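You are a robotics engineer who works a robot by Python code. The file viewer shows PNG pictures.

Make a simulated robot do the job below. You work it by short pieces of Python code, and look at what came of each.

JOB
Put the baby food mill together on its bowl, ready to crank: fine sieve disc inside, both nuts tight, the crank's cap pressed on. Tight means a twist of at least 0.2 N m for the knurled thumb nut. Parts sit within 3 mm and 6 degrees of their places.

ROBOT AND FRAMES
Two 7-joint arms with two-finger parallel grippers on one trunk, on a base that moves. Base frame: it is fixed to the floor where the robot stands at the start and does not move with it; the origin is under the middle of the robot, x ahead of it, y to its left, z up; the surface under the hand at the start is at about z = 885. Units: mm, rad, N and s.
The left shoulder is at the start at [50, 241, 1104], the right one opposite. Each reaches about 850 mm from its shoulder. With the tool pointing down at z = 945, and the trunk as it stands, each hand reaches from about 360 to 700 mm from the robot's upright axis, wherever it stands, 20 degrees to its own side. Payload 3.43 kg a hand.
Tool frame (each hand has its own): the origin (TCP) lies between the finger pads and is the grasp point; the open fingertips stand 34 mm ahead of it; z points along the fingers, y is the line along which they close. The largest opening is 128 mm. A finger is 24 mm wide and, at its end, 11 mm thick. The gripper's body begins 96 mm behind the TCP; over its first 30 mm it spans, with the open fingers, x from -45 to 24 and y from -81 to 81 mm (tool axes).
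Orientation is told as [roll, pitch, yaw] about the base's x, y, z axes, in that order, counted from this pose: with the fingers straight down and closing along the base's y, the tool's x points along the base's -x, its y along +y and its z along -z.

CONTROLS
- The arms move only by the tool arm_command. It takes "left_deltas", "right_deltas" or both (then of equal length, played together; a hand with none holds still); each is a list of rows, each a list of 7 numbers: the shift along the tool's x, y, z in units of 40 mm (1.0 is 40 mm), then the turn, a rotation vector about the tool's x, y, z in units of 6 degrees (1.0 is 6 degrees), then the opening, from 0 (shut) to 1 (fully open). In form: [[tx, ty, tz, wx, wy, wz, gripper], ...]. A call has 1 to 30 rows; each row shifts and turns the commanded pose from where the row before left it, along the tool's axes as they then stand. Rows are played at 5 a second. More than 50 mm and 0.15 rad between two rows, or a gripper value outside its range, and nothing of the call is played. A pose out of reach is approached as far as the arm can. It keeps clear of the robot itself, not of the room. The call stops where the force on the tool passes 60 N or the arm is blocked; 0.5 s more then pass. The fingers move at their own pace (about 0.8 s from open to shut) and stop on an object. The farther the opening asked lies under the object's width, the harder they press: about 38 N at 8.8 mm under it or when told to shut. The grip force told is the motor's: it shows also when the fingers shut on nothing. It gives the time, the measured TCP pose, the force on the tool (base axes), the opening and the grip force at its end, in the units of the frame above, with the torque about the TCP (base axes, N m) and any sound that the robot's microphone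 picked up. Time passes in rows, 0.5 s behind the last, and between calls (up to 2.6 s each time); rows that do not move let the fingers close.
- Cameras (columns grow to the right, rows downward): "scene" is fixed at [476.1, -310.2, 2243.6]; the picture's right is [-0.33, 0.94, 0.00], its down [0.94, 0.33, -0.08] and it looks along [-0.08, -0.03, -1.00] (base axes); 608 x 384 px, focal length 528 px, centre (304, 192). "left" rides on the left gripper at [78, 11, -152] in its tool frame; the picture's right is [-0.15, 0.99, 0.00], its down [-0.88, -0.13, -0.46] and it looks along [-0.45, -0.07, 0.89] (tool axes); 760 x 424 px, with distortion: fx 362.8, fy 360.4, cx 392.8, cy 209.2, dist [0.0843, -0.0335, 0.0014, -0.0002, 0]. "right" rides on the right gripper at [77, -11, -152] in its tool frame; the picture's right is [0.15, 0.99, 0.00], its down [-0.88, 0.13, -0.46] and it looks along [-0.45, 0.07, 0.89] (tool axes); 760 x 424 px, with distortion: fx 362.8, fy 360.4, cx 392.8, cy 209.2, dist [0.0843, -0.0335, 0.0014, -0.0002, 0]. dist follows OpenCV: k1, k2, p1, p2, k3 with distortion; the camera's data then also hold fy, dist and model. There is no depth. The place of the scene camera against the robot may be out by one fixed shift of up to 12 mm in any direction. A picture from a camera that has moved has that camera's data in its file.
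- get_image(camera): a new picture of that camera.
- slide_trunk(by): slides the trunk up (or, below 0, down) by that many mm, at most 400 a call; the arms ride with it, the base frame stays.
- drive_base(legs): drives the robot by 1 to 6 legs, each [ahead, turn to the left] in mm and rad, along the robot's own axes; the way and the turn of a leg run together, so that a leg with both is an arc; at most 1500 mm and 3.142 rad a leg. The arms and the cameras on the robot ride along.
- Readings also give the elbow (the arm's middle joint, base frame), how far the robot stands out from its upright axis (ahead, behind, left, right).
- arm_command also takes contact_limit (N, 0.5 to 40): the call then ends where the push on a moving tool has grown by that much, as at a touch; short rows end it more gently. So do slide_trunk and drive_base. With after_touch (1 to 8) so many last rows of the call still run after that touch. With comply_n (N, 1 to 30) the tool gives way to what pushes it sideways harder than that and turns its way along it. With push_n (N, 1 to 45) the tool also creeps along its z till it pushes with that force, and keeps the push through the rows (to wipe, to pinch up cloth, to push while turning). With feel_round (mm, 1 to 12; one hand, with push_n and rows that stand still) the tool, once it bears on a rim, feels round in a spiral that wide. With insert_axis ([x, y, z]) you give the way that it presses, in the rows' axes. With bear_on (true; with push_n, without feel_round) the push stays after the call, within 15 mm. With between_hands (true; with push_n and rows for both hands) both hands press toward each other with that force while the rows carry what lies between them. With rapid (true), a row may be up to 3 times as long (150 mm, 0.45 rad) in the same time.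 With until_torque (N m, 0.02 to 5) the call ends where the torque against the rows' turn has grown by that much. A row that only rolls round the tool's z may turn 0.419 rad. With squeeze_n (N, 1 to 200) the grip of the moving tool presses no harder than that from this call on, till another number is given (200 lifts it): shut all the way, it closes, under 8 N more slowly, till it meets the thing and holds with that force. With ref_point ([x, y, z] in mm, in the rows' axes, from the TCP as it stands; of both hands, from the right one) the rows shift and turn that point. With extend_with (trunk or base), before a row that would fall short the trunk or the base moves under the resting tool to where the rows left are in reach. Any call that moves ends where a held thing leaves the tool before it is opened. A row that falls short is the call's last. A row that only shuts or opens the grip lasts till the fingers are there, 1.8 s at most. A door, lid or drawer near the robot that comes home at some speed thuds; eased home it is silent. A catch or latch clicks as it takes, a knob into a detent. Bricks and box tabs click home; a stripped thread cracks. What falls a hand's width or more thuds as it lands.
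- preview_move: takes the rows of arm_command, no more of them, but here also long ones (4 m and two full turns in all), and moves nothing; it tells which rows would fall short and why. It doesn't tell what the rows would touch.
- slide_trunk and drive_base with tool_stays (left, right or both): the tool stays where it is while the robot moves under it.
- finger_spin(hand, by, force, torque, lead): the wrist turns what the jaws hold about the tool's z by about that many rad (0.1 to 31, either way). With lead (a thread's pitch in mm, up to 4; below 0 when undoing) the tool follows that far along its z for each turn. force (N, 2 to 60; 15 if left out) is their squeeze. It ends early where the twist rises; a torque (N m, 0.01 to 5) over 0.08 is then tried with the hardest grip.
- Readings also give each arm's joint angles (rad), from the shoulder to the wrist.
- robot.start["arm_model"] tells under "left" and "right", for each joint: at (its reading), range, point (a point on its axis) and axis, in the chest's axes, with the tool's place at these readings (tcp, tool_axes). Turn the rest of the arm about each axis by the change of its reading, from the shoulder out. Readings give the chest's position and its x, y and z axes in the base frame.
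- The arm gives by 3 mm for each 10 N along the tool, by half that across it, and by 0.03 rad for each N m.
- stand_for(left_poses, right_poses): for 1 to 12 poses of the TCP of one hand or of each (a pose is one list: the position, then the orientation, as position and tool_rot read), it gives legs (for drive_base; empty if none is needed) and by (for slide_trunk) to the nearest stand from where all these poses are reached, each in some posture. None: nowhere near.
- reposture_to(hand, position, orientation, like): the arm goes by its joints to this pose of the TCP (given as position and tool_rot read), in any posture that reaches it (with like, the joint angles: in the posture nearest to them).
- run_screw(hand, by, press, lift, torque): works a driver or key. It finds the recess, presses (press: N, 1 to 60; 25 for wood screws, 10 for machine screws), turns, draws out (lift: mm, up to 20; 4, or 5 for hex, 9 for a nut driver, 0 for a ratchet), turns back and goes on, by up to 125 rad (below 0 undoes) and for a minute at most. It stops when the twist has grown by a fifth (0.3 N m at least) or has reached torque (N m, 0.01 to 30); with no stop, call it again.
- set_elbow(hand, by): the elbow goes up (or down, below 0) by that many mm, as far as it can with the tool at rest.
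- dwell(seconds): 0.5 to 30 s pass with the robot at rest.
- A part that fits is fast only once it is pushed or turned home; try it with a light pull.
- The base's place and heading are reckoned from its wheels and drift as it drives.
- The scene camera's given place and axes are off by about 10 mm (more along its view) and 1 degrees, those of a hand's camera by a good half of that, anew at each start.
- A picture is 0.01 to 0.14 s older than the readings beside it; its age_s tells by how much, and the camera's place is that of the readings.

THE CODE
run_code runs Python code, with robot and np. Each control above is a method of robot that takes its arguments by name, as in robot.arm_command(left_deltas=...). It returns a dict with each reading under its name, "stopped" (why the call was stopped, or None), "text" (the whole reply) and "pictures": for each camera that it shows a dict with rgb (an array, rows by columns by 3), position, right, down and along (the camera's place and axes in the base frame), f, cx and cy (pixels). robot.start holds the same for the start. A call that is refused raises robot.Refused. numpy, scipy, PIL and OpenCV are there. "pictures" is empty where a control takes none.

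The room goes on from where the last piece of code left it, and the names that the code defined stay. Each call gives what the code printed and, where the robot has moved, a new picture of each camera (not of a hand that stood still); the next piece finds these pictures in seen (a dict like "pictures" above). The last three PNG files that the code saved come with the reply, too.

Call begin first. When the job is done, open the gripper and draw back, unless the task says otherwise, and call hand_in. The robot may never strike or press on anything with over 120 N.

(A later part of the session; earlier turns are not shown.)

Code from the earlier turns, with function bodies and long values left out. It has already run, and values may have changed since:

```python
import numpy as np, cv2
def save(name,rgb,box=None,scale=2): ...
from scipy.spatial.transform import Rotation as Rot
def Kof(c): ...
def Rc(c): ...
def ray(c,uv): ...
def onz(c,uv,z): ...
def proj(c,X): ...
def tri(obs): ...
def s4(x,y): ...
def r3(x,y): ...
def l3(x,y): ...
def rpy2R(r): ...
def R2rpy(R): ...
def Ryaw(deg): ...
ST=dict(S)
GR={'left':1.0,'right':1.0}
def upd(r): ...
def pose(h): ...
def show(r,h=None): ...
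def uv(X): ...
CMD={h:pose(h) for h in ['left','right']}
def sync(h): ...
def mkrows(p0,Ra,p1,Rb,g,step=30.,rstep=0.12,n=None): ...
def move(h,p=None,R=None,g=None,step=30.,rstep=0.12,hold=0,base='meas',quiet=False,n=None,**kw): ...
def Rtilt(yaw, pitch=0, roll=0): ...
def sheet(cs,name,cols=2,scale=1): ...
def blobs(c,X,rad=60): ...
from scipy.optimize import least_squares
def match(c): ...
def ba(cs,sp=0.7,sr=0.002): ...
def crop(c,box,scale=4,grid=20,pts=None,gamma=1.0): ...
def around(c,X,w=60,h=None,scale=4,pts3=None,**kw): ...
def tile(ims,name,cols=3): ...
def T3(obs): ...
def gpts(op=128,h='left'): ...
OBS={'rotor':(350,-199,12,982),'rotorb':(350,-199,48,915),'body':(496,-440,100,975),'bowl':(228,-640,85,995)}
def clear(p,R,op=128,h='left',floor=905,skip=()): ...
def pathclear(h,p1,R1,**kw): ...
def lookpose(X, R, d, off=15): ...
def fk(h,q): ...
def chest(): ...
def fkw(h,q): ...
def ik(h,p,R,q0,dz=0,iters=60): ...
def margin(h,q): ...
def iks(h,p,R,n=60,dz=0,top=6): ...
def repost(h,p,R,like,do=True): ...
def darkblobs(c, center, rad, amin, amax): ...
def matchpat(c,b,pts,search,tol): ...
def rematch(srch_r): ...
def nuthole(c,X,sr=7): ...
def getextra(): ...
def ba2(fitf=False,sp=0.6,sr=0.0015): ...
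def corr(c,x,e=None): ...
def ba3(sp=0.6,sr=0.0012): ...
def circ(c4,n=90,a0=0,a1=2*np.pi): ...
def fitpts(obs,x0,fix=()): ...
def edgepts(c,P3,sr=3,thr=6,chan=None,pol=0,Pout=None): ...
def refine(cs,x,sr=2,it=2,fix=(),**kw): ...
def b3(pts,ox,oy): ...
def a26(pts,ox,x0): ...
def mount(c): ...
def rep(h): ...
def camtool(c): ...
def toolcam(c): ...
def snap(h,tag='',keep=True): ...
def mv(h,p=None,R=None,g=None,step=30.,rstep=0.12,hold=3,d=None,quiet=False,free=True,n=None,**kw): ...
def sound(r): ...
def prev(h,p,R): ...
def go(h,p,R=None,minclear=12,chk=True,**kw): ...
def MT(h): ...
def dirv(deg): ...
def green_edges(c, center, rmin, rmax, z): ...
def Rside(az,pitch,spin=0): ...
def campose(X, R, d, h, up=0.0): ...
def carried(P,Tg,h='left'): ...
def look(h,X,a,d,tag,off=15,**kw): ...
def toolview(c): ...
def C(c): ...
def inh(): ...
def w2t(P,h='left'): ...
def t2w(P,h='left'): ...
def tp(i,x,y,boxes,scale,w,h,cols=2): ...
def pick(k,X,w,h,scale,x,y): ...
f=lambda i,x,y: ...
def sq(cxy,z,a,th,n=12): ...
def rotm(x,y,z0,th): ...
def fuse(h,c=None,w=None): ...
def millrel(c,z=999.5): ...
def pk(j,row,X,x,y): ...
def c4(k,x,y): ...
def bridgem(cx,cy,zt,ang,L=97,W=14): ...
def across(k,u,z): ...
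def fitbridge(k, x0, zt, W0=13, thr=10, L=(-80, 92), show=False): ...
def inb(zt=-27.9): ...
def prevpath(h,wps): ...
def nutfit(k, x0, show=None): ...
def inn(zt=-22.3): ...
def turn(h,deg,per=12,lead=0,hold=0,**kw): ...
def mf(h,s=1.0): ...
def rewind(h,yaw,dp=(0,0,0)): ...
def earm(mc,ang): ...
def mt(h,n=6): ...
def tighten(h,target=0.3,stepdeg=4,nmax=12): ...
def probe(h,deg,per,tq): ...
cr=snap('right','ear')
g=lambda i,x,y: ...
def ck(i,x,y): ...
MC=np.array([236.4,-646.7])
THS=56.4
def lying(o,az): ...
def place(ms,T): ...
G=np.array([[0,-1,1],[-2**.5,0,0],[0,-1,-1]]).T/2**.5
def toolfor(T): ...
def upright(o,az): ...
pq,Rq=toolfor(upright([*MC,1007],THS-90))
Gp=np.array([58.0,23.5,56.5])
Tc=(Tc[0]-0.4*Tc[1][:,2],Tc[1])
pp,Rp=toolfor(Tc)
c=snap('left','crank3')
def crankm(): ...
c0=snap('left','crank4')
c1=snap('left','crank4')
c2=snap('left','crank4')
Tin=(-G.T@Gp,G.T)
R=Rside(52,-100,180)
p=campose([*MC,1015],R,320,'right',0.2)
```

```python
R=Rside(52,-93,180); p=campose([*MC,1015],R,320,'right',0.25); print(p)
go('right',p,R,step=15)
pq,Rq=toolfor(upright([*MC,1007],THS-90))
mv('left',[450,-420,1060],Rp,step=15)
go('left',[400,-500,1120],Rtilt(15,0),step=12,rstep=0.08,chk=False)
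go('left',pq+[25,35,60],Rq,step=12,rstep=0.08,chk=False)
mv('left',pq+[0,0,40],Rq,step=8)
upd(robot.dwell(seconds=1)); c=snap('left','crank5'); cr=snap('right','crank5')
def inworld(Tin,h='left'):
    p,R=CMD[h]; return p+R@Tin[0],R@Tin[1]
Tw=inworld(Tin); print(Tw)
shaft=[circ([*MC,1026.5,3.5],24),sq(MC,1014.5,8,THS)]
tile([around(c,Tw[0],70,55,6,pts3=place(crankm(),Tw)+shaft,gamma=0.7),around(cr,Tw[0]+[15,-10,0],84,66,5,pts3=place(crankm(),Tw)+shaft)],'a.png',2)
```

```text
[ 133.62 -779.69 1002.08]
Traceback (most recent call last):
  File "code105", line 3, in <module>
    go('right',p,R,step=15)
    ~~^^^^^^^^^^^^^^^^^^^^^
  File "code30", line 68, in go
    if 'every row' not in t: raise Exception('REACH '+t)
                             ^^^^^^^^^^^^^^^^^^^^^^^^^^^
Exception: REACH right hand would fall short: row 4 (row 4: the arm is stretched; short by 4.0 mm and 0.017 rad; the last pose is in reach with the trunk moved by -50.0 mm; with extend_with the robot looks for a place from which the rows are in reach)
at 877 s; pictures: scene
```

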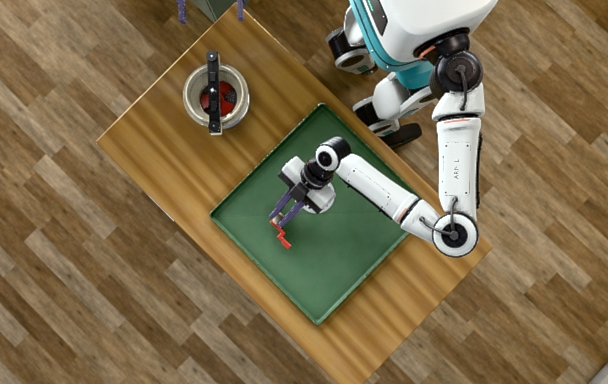

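```python
R=Rside(45,-92,180); p=campose([*MC,1015],R,320,'right',0.22); print(p)
go('right',p,R,step=15)
pq,Rq=toolfor(upright([*MC,1007],THS-90))
mv('left',[450,-420,1060],Rp,step=15)
go('left',[400,-500,1120],Rtilt(15,0),step=12,rstep=0.08,chk=False)
go('left',pq+[25,35,60],Rq,step=12,rstep=0.08,chk=False)
mv('left',pq+[0,0,40],Rq,step=8)
upd(robot.dwell(seconds=1)); c=snap('left','crank5'); cr=snap('right','crank5')
def inworld(Tin,h='left'):
    p,R=CMD[h]; return p+R@Tin[0],R@Tin[1]
Tw=inworld(Tin); print(Tw)
shaft=[circ([*MC,1026.5,3.5],24),sq(MC,1014.5,8,THS)]
tile([around(c,Tw[0],70,55,6,pts3=place(crankm(),Tw)+shaft,gamma=0.7),around(cr,Tw[0]+[15,-10,0],84,66,5,pts3=place(crankm(),Tw)+shaft)],'a.png',2)
```

```text
[ 120.03 -762.55 1013.62]
r t 879.4 cmd [ 119.83 -762.93 1013.97] [179.27  87.95  44.31] meas [119.4, -763.5, 1014.9] e [-0.74 -1.41  1.28] F [-0.6, 0.2, -0.2] T [-0.02, -0.02, -0.01] op 127.8 gf 0.0 |  | []
l t 882.7 cmd [ 450.48 -420.04 1059.59] [ -0.01 -45.07 -26.1 ] meas [452.0, -420.1, 1059.1] e [ 1.77 -0.13 -1.49] F [-0.1, 0.7, 0.5] T [0.01, 0.02, -0.03] op 18.2 gf 38.3 |  | []
l t 887.2 cmd [ 400.38 -500.34 1119.66] [ 0.01  0.07 15.02] meas [400.7, -500.9, 1118.6] e [ 1.29 -1.15 -1.15] F [0.3, -0.1, 0.5] T [0.01, 0.02, -0.03] op 18.2 gf 38.1 |  | []
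l t 891.7 cmd [ 322.7  -624.79 1123.94] [ 0.26 44.96 56.63] meas [322.7, -625.5, 1123.0] e [-0.03 -1.63  1.26] F [0.6, 0.7, -0.2] T [-0.01, 0.0, 0.05] op 18.2 gf 37.4 |  | []
l t 894.6 cmd [ 297.49 -659.53 1103.72] [-0.01 45.07 56.48] meas [297.6, -660.4, 1104.0] e [-0.77 -1.1   0.76] F [0.5, -0.9, -0.7] T [0.01, -0.03, 0.0] op 18.2 gf 38.1 |  | []
(array([ 236.13, -647.17, 1047.24]), array([[ 0.83,  0.55,  0.  ],
       [-0.55,  0.83,  0.  ],
       [ 0.  , -0.  ,  1.  ]]))
at 896 s; pictures: scene, right, left, a.png
```

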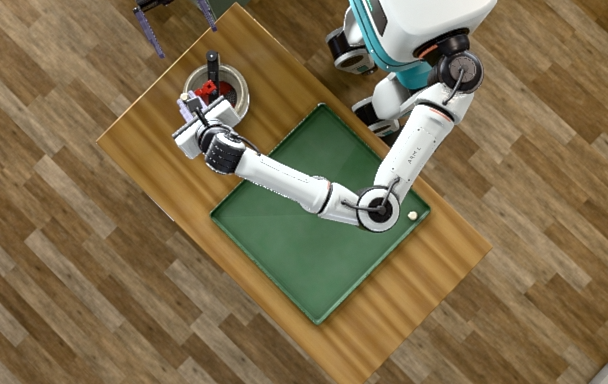

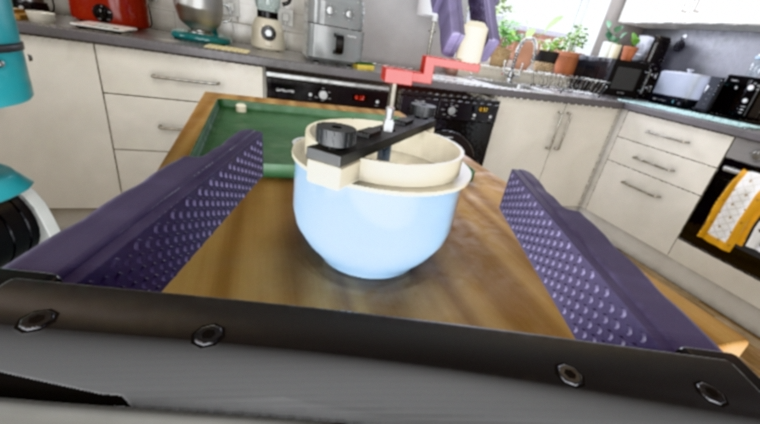

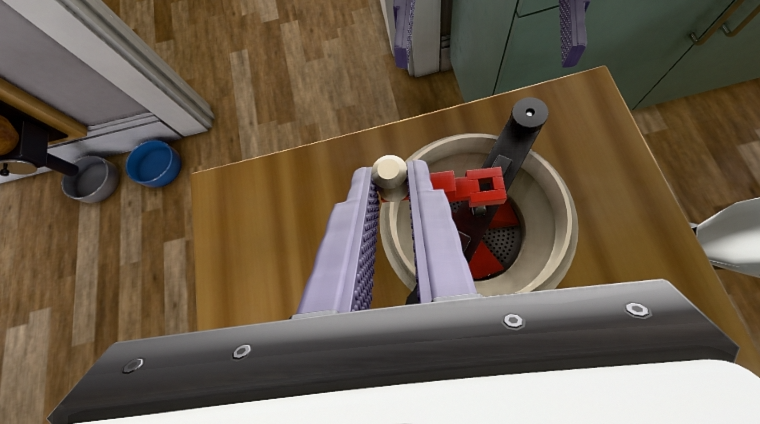

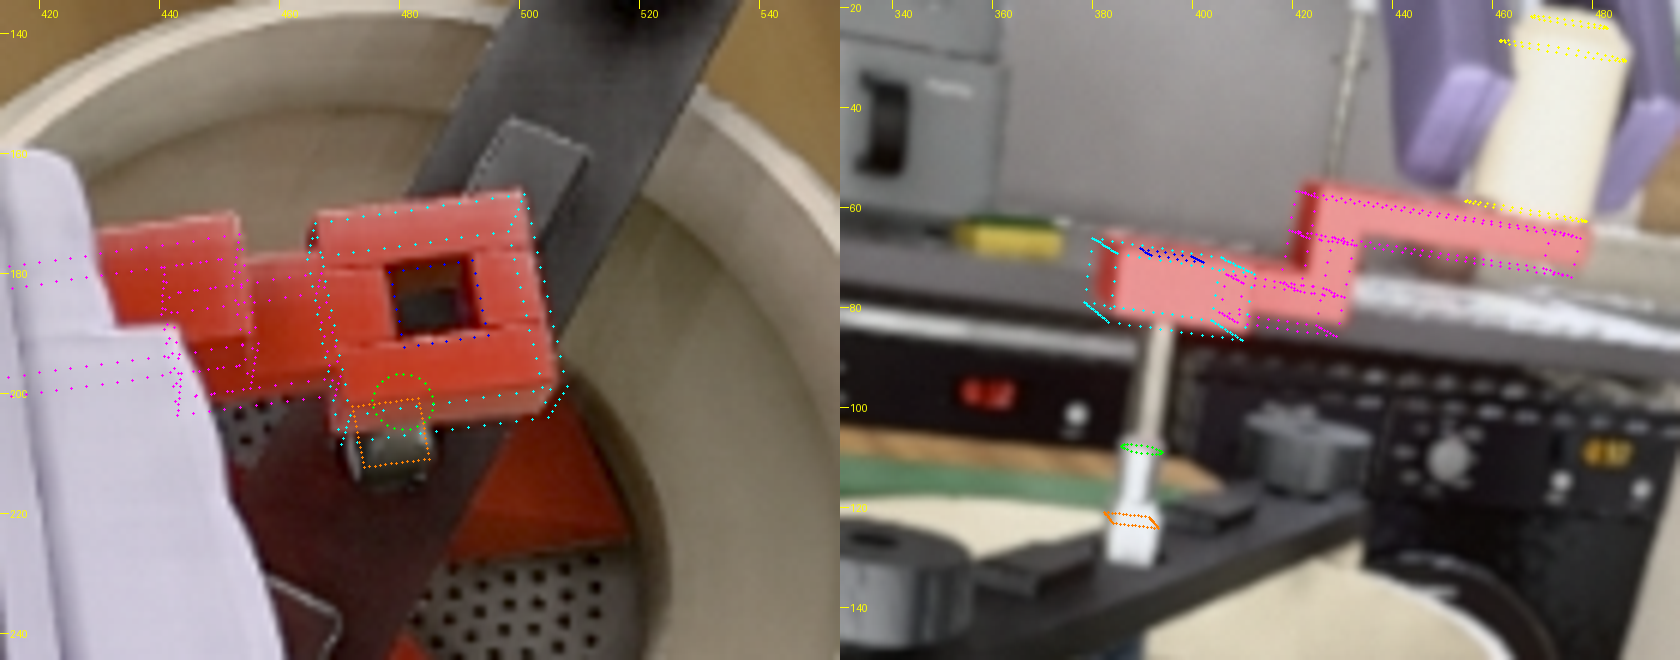

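```python
L_=lambda x,y: pick(c,Tw[0],70,55,6,x,y)[1]
R_=lambda x,y: pick(cr,Tw[0]+[15,-10,0],84,66,5,x-840,y)[1]
obsL=[((11,-11,10),L_(313,215)),((-11,-11,10),L_(523,187)),((-11,11,10),L_(559,378)),((4.3,-4.3,10),L_(385,266)),((-4.3,-4.3,10),L_(474,256)),((-4.3,4.3,10),L_(487,329)),((4.3,4.3,10),L_(395,340)),((-11,11,0),L_(541,416)),((20.5,-6,22),L_(237,212)),((20.5,6,22),L_(252,336))]
obsR=[((-11,-11,0),R_(1113,316)),((-11,-11,10),R_(1119,240)),((11,-11,0),R_(1245,335)),((66,-6,16),R_(1586,268)),((66,-6,22),R_(1592,226)),((20.5,-6,22),R_(1319,183)),((28,-6,2),R_(1347,326))]
tipR=R_(1141,447); 
tcl=toolcam(c); crc=C(cr); dR=np.array(tipR)-proj(crc,[*MC,1027]); print('right cam offset at tip',dR)
def fcr(x):
    T=(Tin[0]+x[:3],Tin[1]@Rot.from_rotvec(x[3:]).as_matrix()); W=inworld(T)
    return np.r_[np.concatenate([(proj(tcl,T[0]+T[1]@np.array(P))-u)/0.4 for P,u in obsL]),np.concatenate([(proj(crc,W[0]+W[1]@np.array(P))+dR-u)/0.8 for P,u in obsR]),x[:3]/2,x[3:]/0.02]
s_=least_squares(fcr,np.zeros(6),loss='soft_l1'); print(Tin[1].T@s_.x[:3],np.degrees(s_.x[3:]),np.round(s_.fun[:34],1))
Tin2=(Tin[0]+s_.x[:3],Tin[1]@Rot.from_rotvec(s_.x[3:]).as_matrix()); print(inworld(Tin2))
xr,e=refine([c],np.r_[MC,999.8,68.8],3,4,fix=(3,),thr=40); print('rim by this picture',xr,e,'tool by picture',camtool(c)[0]-CMD['left'][0])
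```

```text
right cam offset at tip [-0.28  0.11]
[1.25 0.99 1.36] [ 0.02 -0.64 -1.36] [-0.3 -0.7  0.5  0.9  0.9  2.4  0.4 -0.9 -1.9 -0.6 -1.6  0.6  1.5 -0.2
  0.4 -0.6 -0.5  3.9 -0.2 -1.9  0.  -0.5  0.7  1.5  0.7 -0.8 -1.6 -0.7
 -0.8 -0.   0.8  1.2 -1.   0.3]
(array([ 237.72, -647.03, 1048.59]), array([[ 0.82,  0.57, -0.01],
       [-0.57,  0.82,  0.01],
       [ 0.01, -0.  ,  1.  ]]))
rim by this picture [ 236.09 -647.45 1000.74   68.8 ] 0.2690094798533593 tool by picture [-0.96 -0.68  0.54]
at 896 s; pictures: none, as the robot has not moved
```

```python
def toolfor2(T): 
    R=T[1]@Tin2[1].T; return T[0]-R@Tin2[0],R
CX=np.array([236.8,-646.7])
p,R=toolfor2(upright([*CX,1030],THS-90))
mv('left',p,R,step=3,contact_limit=3,free=False)
upd(robot.dwell(seconds=1)); c=snap('left','crank6'); cr=snap('right','crank6'); Tw=inworld(Tin2)
shaft=[circ([*CX,1026.5,3.5],24),sq(CX,1014.5,8,THS)]
xr,e=refine([c],np.r_[MC,999.8,68.8],3,4,fix=(3,),thr=40); print('rim in cmd frame',xr[:3]-(camtool(c)[0]-CMD['left'][0]))
tile([around(toolcam(c),Tin2[0],35,35,11,gamma=0.6,grid=5),around(cr,[*CX,1027],35,35,11,grid=5)],'a.png',2)
```

```text
l t 897.8 cmd [ 297.34 -658.25 1084.5 ] [ 0.91 45.01 58.4 ] meas [297.3, -659.0, 1085.3] e None F [0.9, -0.1, 0.1] T [-0.01, -0.02, 0.01] op 18.2 gf 38.1 |  | []
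rim in cmd frame [ 236.85 -647.35  999.81]
at 899 s; pictures: scene, left, a.png
```

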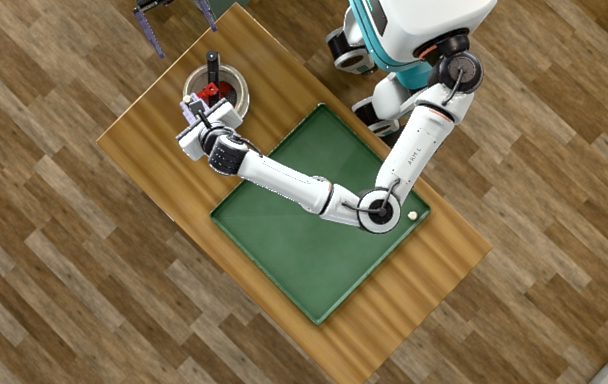

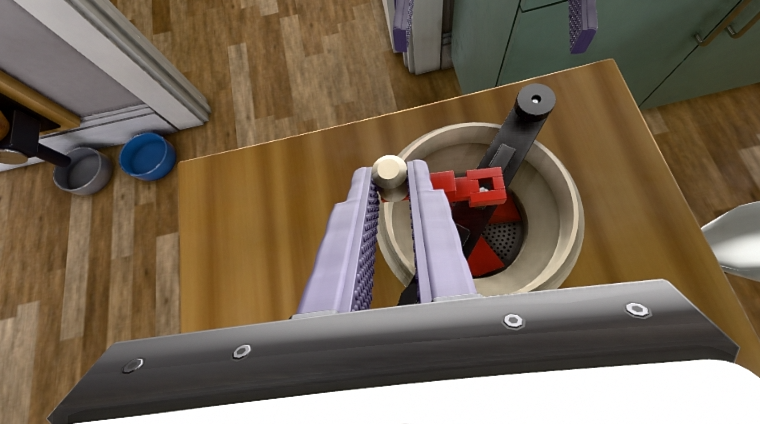

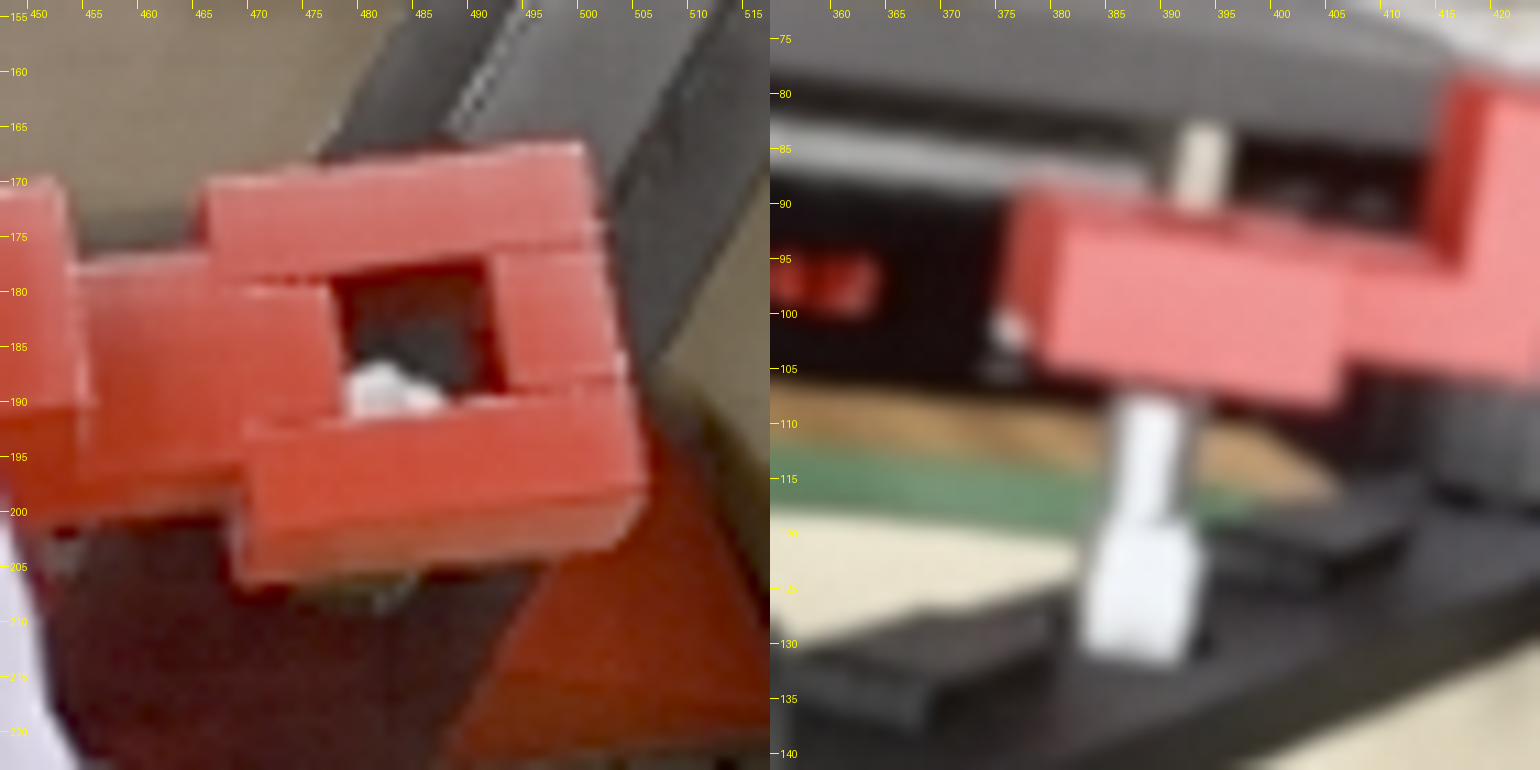

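```python
tcl=toolcam(c)
print('predicted tip px',proj(tcl,Tin2[0]+Tin2[1]@[0,0,-3.2]),'top edge',proj(tcl,circ([0,0,-3.7,3.5],24)@Tin2[1].T+Tin2[0])[:,1].min())
v=Tin2[1].T@ray(tcl,(483.3,192.0)); o=Tin2[1].T@(tcl['position']-Tin2[0]); q=o+v*(-3.2-o[2])/v[2]; print('tip in crank frame',q)
dw=inworld(Tin2)[1]@np.array([0.5*(q[0]-0.4),0.7*q[1],0]); print(dw)
mv('left',d=[dw[0],dw[1],0],free=False)
r=mv('left',d=[0,0,-26],step=0.9,contact_limit=3,free=False)
print(inworld(Tin2)[0],mt('left',3))
c=snap('left','crank7'); cr=snap('right','crank7')
tile([around(toolcam(c),Tin2[0],35,35,11,gamma=0.6,grid=5),around(cr,[*CX,1020],35,35,11,grid=5)],'a.png',2)
```

```text
predicted tip px [482.85 191.28] top edge 186.67023710928063
tip in crank frame [-0.21  0.54 -3.2 ]
[-0.05  0.48 -0.  ]
l t 899.7 cmd [ 297.29 -657.77 1084.5 ] [ 0.91 45.01 58.4 ] meas [297.3, -659.0, 1085.4] e None F [0.3, 0.1, 0.7] T [-0.02, 0.0, 0.0] op 18.2 gf 38.0 |  | []
l t 906.0 cmd [ 297.29 -657.77 1064.1 ] [ 0.91 45.01 58.4 ] meas [296.1, -658.6, 1064.1] e None F [-0.5, 0.6, 0.3] T [0.02, 0.03, 0.02] op 18.2 gf 37.8 | stopped in row 29 (left hand): the force on the tool changed by as much as was asked; the  | []
[ 236.75 -646.22 1009.6 ] (array([-0.01,  0.03,  0.03]), array([ 0.17, -0.43,  0.27]), array([ 0.03, -0.17, -0.47]))
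at 908 s; pictures: scene, left, a.png
```

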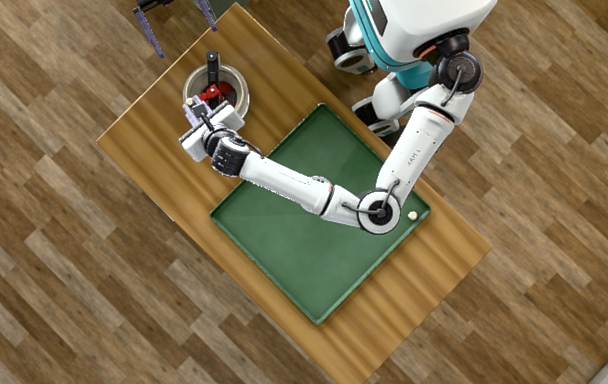

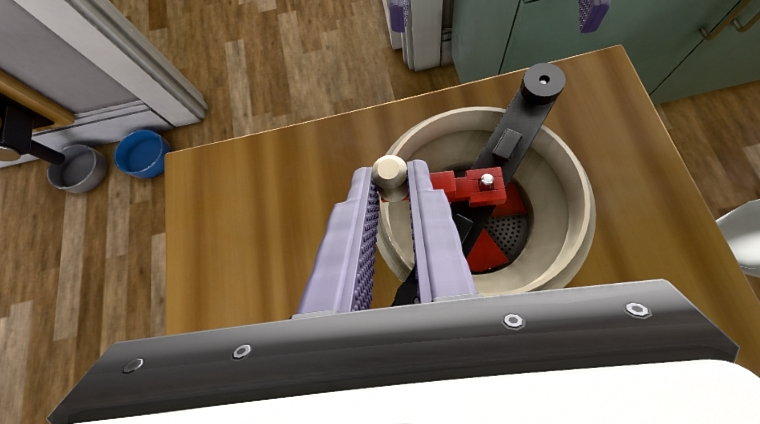

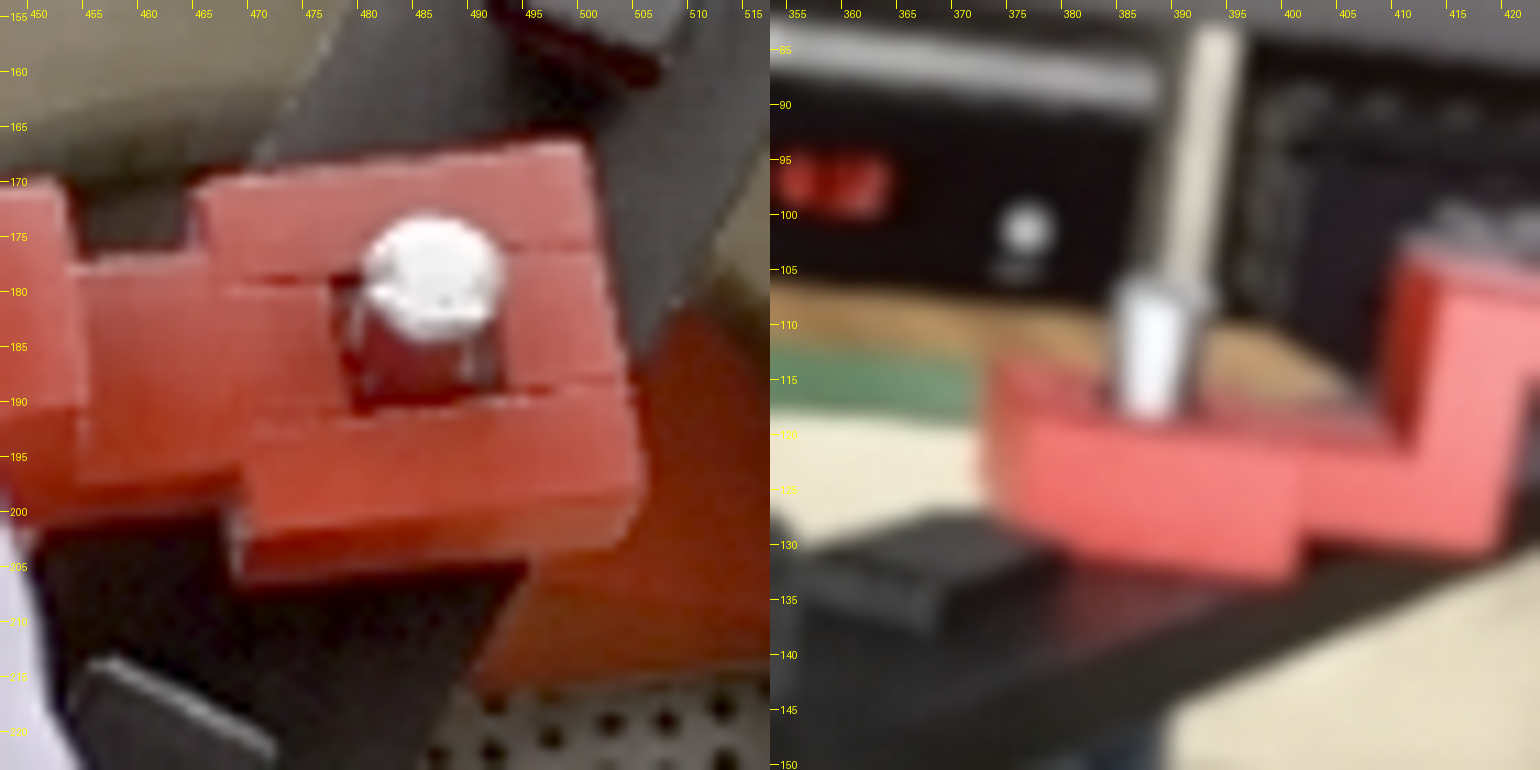

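```python
for i in range(3):
    r=mv('left',d=[0,0,-0.7],hold=4,free=False,quiet=True); F=mf('left'); cr=snap('right','crank8')
    print(inworld(Tin2)[0],ST['left_position'],F,ST['left_torque'])
    if F[2]>3: break
c=snap('left','crank8')
tile([around(toolcam(c),Tin2[0],35,35,11,gamma=0.6,grid=5),around(cr,[*CX,1020],35,35,11,grid=5)],'a.png',2)
```

```text
[ 236.75 -646.22 1008.9 ] [295.9, -658.6, 1064.2] [ 0.19 -0.46  3.06] [-0.03, 0.12, 0.03]
at 910 s; pictures: scene, a.png
```

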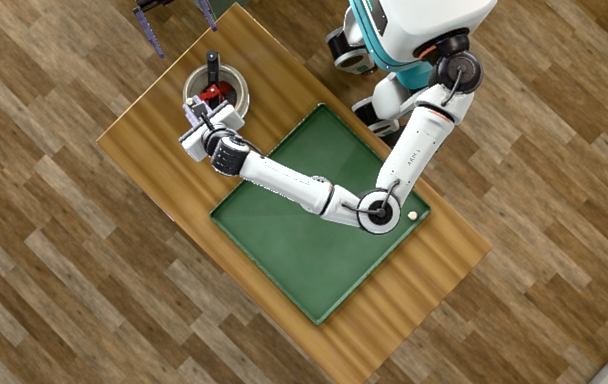

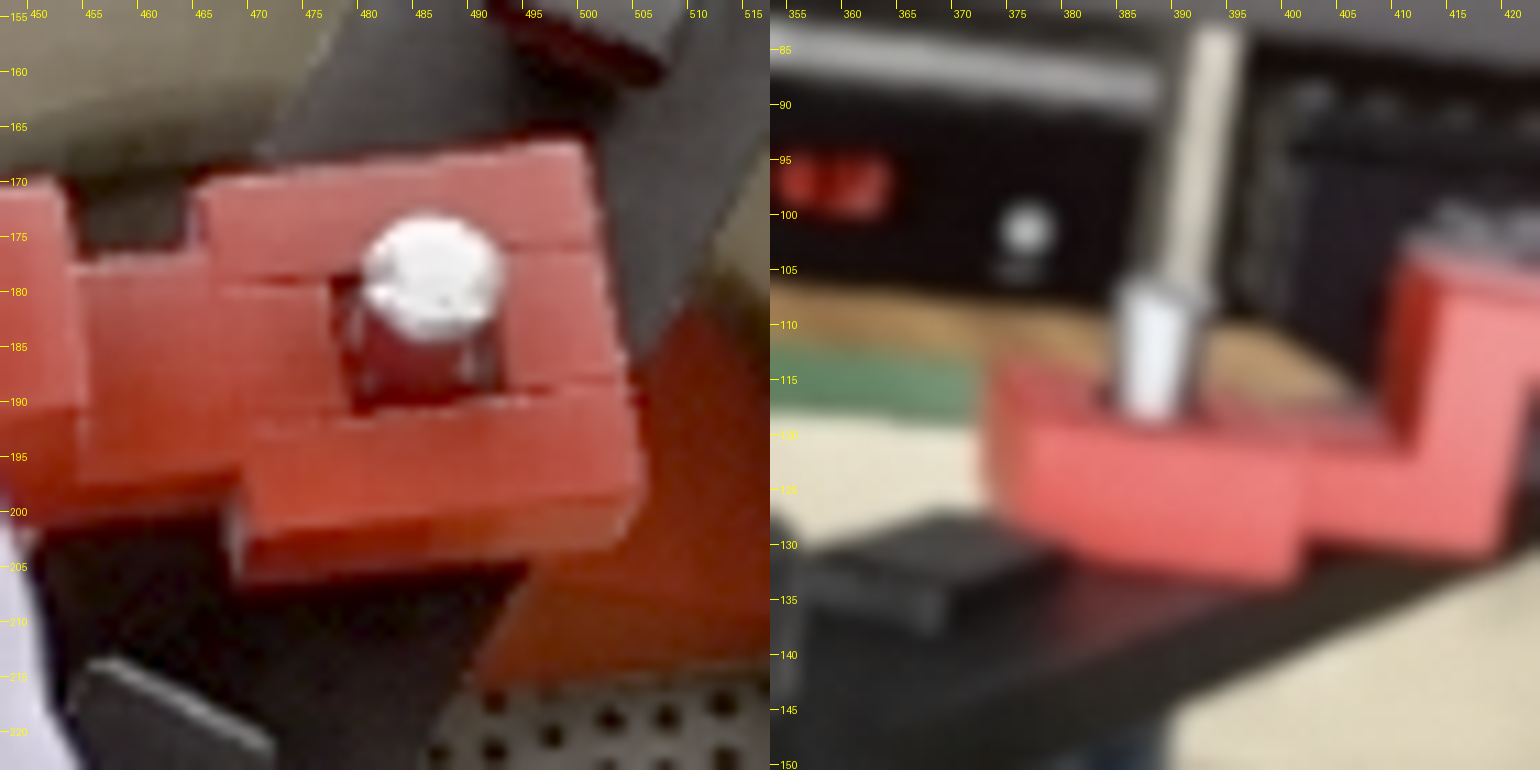

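```python
mv('left',d=[0,0,0.6],free=False)
mv('left',g=34/128,hold=6,free=False)
cr1=snap('right','crank9')
p,R=CMD['left']
mv('left',p-30*R[:,2]+[0,0,6],step=4,free=False)
mv('left',CMD['left'][0]-30*R[:,2]+[0,0,20],step=10)
cr=snap('right','crank9'); c=snap('left','crank9')
Tn=upright([*CX,1008.5],THS-90)
tile([around(k,[*CX,1020]+20*dirv(THS-90),70,45,6,pts3=place(crankm(),Tn)[:2]) for k in (cr1,cr)],'a.png',2)
```

```text
l t 910.5 cmd [ 297.29 -657.77 1064.  ] [ 0.91 45.01 58.4 ] meas [295.9, -658.6, 1064.2] e None F [0.7, -0.9, 2.9] T [0.02, 0.13, 0.02] op 18.2 gf 38.2 |  | []
l t 912.3 cmd [ 297.29 -657.77 1064.  ] [ 0.91 45.01 58.4 ] meas [296.6, -657.8, 1062.5] e None F [0.4, -0.9, 0.4] T [-0.01, 0.03, -0.01] op 34.2 gf 0.1 |  | []
l t 914.8 cmd [ 308.81 -639.95 1091.21] [ 0.91 45.01 58.4 ] meas [308.7, -638.9, 1091.2] e None F [-0.6, -0.8, -0.3] T [-0.03, 0.0, -0.04] op 34.2 gf 0.0 |  | []
l t 916.5 cmd [ 320.15 -622.54 1132.53] [ 0.96 45.08 58.34] meas [320.1, -622.0, 1131.9] e [-0.31 -0.74  0.22] F [-0.2, 0.0, 0.0] T [0.03, 0.0, 0.02] op 34.2 gf 0.1 |  | []
at 917 s; pictures: scene, left, a.png
```

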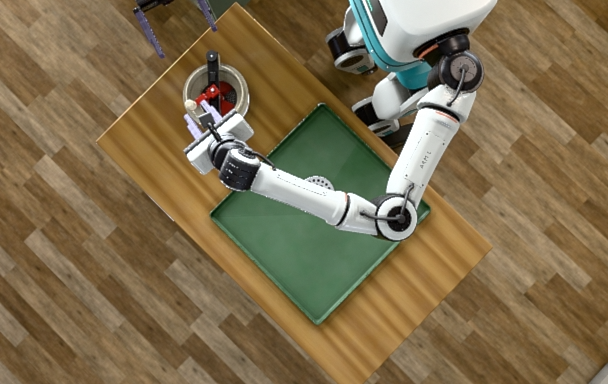

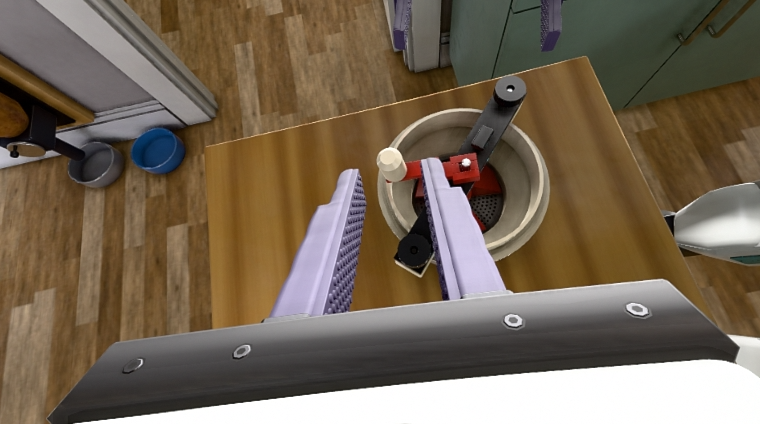

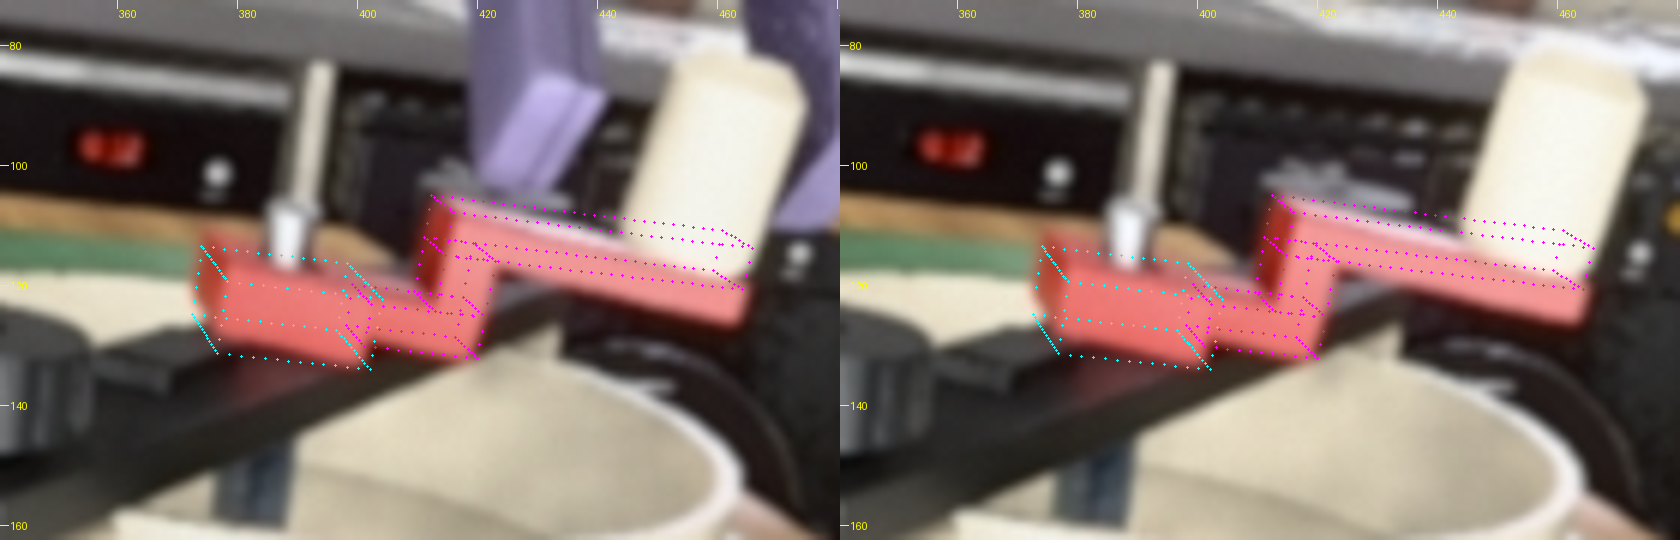

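```python
import inspect
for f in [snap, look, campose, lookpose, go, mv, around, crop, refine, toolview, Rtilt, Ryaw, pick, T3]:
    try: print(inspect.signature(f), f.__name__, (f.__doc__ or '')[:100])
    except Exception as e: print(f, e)
print(CMD, GR)
print(OBS)
s=robot.get_image(camera='scene')
print(s.keys())
from PIL import Image
pic=s['pictures']['scene']
Image.fromarray(pic['rgb']).resize((1216,768),Image.LANCZOS).save('scene.png')
```

```text
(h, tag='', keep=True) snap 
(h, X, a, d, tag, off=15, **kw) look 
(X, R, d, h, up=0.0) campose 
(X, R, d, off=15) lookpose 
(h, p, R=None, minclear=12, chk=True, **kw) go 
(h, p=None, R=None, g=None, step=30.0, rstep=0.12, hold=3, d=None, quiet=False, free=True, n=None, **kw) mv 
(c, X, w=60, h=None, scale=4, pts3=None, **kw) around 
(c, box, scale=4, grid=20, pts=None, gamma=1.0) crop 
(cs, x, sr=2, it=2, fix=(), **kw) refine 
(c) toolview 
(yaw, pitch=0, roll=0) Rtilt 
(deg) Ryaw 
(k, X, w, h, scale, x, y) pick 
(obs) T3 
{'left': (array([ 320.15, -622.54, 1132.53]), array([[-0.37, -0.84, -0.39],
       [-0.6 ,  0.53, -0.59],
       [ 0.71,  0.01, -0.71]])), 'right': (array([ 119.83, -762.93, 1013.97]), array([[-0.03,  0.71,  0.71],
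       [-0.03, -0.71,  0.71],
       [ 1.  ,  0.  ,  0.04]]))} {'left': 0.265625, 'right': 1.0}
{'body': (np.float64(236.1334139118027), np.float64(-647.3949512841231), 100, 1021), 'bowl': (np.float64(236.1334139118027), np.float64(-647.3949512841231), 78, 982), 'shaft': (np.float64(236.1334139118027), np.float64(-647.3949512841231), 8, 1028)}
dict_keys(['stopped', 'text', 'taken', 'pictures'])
at 917 s; pictures: scene.png
```

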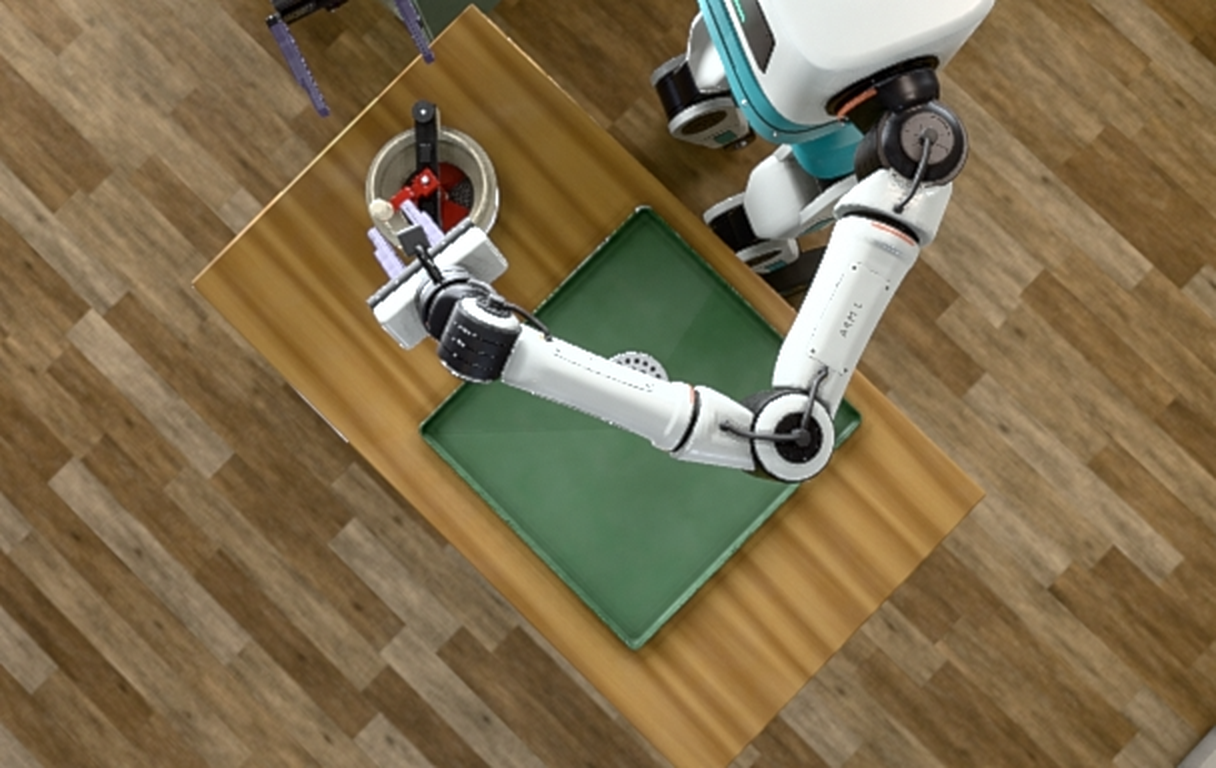

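```python
hp=np.array([236.7,-646.6])+58*dirv(326.4)[:2]
OBS['handle']=(hp[0],hp[1],14,1063)
print(ST['text'] if isinstance(ST,dict) and 'text' in ST else ST)
CAP0=np.array([380,-95,902.])
for yaw in [146,110,56,20,-34,-70]:
    try:
        print(yaw, prevpath('left',[(np.array([380,-400,1130.]),Ryaw(yaw)),(np.array([380,-95,1060.]),Ryaw(yaw)),(np.array([380,-95,925.]),Ryaw(yaw))]))
    except Exception as e: print(yaw,'ERR',e)
```

```text
t: 916.5
left_position: [320.1, -622.0, 1131.9]
left_tool_rot: [0.017, 0.788, 1.017]
left_wrist_force: [-0.2, 0.0, 0.0]
left_mean force: [-0.12, -0.02, -0.04]
left_torque: [0.03, 0.0, 0.02]
left_opening: 34.2
left_gripper_force: 0.1
left_joint angles: [1.646, 0.82, -1.349, 1.531, -1.131, 1.164, -0.538]
left_elbow: [408.2, -192.4, 1218.5]
right_position: [119.4, -763.4, 1014.7]
right_tool_rot: [-3.137, 1.533, 0.793]
right_wrist_force: [0.1, -0.2, 0.8]
right_mean force: [0.21, -0.13, 0.17]
right_torque: [-0.02, -0.01, -0.01]
right_opening: 127.8
right_gripper_force: 0.0
right_joint angles: [1.428, 0.609, -2.059, 0.895, 0.379, 1.48, -2.091]
right_elbow: [-244.0, -753.7, 1149.5]
left joints allow a turn about the tool's z of: [2.443, -4.189]
trunk travel left (down, up): [-366.0, 35.0]
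robot x, y, heading: [-120.6, -264.4, -0.898]
stands out: [637.0, 280.0, 522.0, 473.0]
chest position: [-119.2, -259.6, 1194.2]
chest axes: [[0.6219, -0.7831, 0.0], [0.7831, 0.6219, 0.0], [0.0, 0.0, 1.0]]
146 (10, 'every row is in reach')
110 (9, 'every row is in reach')
56 (9, 'every row is in reach')
20 (9, 'every row is in reach')
-34 (10, 'every row is in reach')
-70 (12, 'left hand would fall short: row 10, 11, 12 (row 10: joint 6, 7 at its end (1 is at the shoulder); short by 79.0 mm and 0.0 rad; another posture of the arm reaches the last pose; with extend_with the robot looks for a place from which the rows are in reach)')
at 917 s; pictures: scene
```

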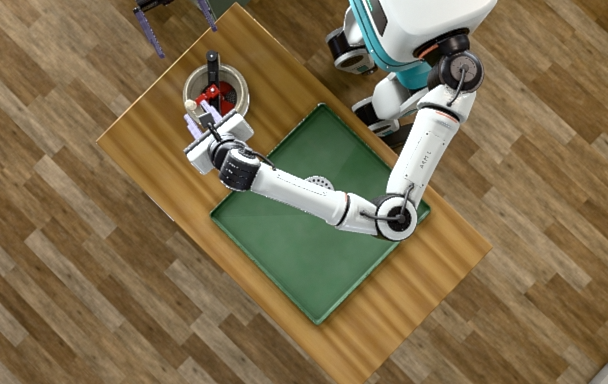

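```python
go('left',np.array([380,-450,1140.]),Ryaw(56))
go('left',np.array([400,-200,1080.]),Ryaw(56))
c=snap('left','cap0')
print(type(c))
```

```text
l t 918.6 cmd [ 380.27 -450.05 1139.72] [ 0.06 -0.04 56.06] meas [380.9, -450.9, 1140.1] e [ 0.57 -0.1  -0.58] F [0.1, -0.3, 0.4] T [-0.02, -0.01, -0.02] op 34.2 gf 0.1 |  | []
l t 921.1 cmd [ 400.13 -199.36 1079.55] [ 0.02  0.02 56.07] meas [400.0, -199.0, 1079.2] e [ 0.24  1.19 -0.83] F [-0.6, -0.4, -0.5] T [0.01, 0.0, 0.01] op 34.2 gf 0.1 |  | []
<class 'dict'>
at 921 s; pictures: scene, left
```

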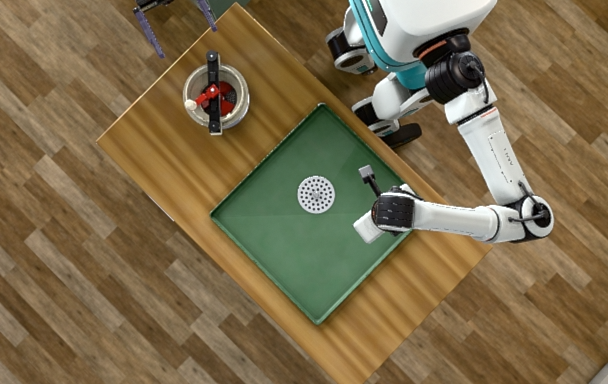

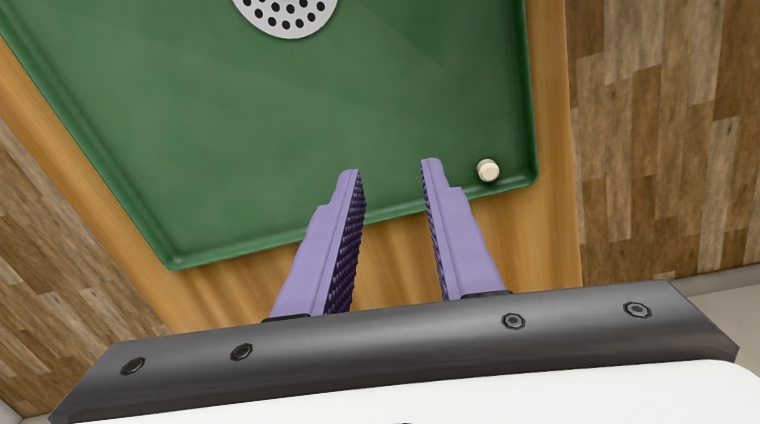

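```python
print(c.keys())
for nm,uv,z in [('cap',(488,171),903),('corner',(536,185),903),('wallA',(525,0),903),('wallB',(172,268),903)]:
    print(nm,onz(C(c),uv,z))
tile([crop(c,(450,135,550,205),8)],'a.png',1)
```

```text
dict_keys(['position', 'right', 'down', 'along', 'f', 'cx', 'cy', 'fy', 'dist', 'model', 'age_s', 'rgb', 'hand', 'tp', 'tR', 'tag', 'op'])
cap [362.84 -99.23 903.  ]
corner [336.67 -54.62 903.  ]
wallA [ 257.67 -199.04  903.  ]
wallB [ 692.33 -242.41  903.  ]
at 921 s; pictures: a.png
```

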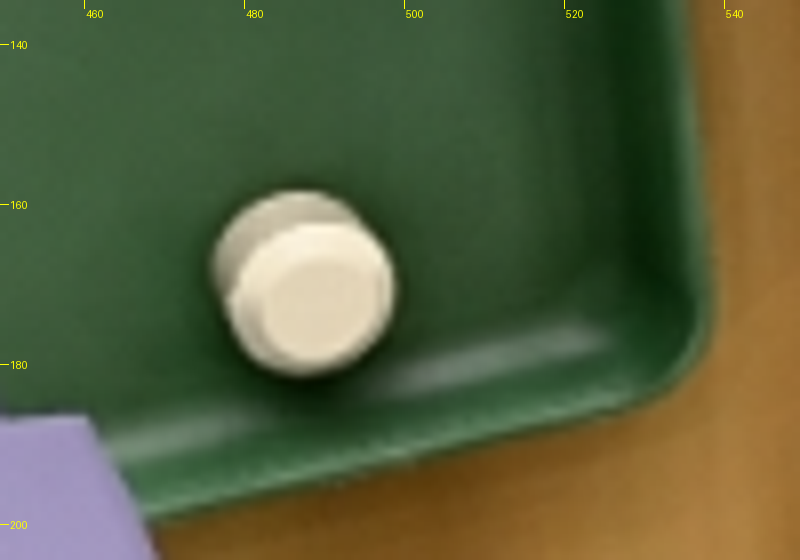

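```python
X=np.array([363,-99,898.])
go('left',np.array([375,-80,1000.]),Ryaw(62),g=0.5)
c1=snap('left','cap1')
go('left',np.array([385,-60,965.]),Ryaw(62))
c2=snap('left','cap2')
tile([around(c1,X,50,50,8),around(c2,X,50,50,8)],'a.png',2)
```

```text
l t 922.8 cmd [ 374.82  -79.71 1000.35] [ 0.06  0.02 61.97] meas [375.0, -79.1, 1000.9] e [-0.41  0.66  0.8 ] F [0.5, -0.2, 0.0] T [-0.03, -0.03, 0.02] op 64.4 gf 0.0 |  | []
l t 923.9 cmd [385.18 -59.79 964.87] [-0.02 -0.08 61.89] meas [386.5, -58.8, 964.3] e [ 0.57  0.65 -0.41] F [0.7, -0.8, 0.4] T [0.03, 0.04, 0.01] op 64.4 gf 0.0 |  | []
at 924 s; pictures: scene, left, a.png
```

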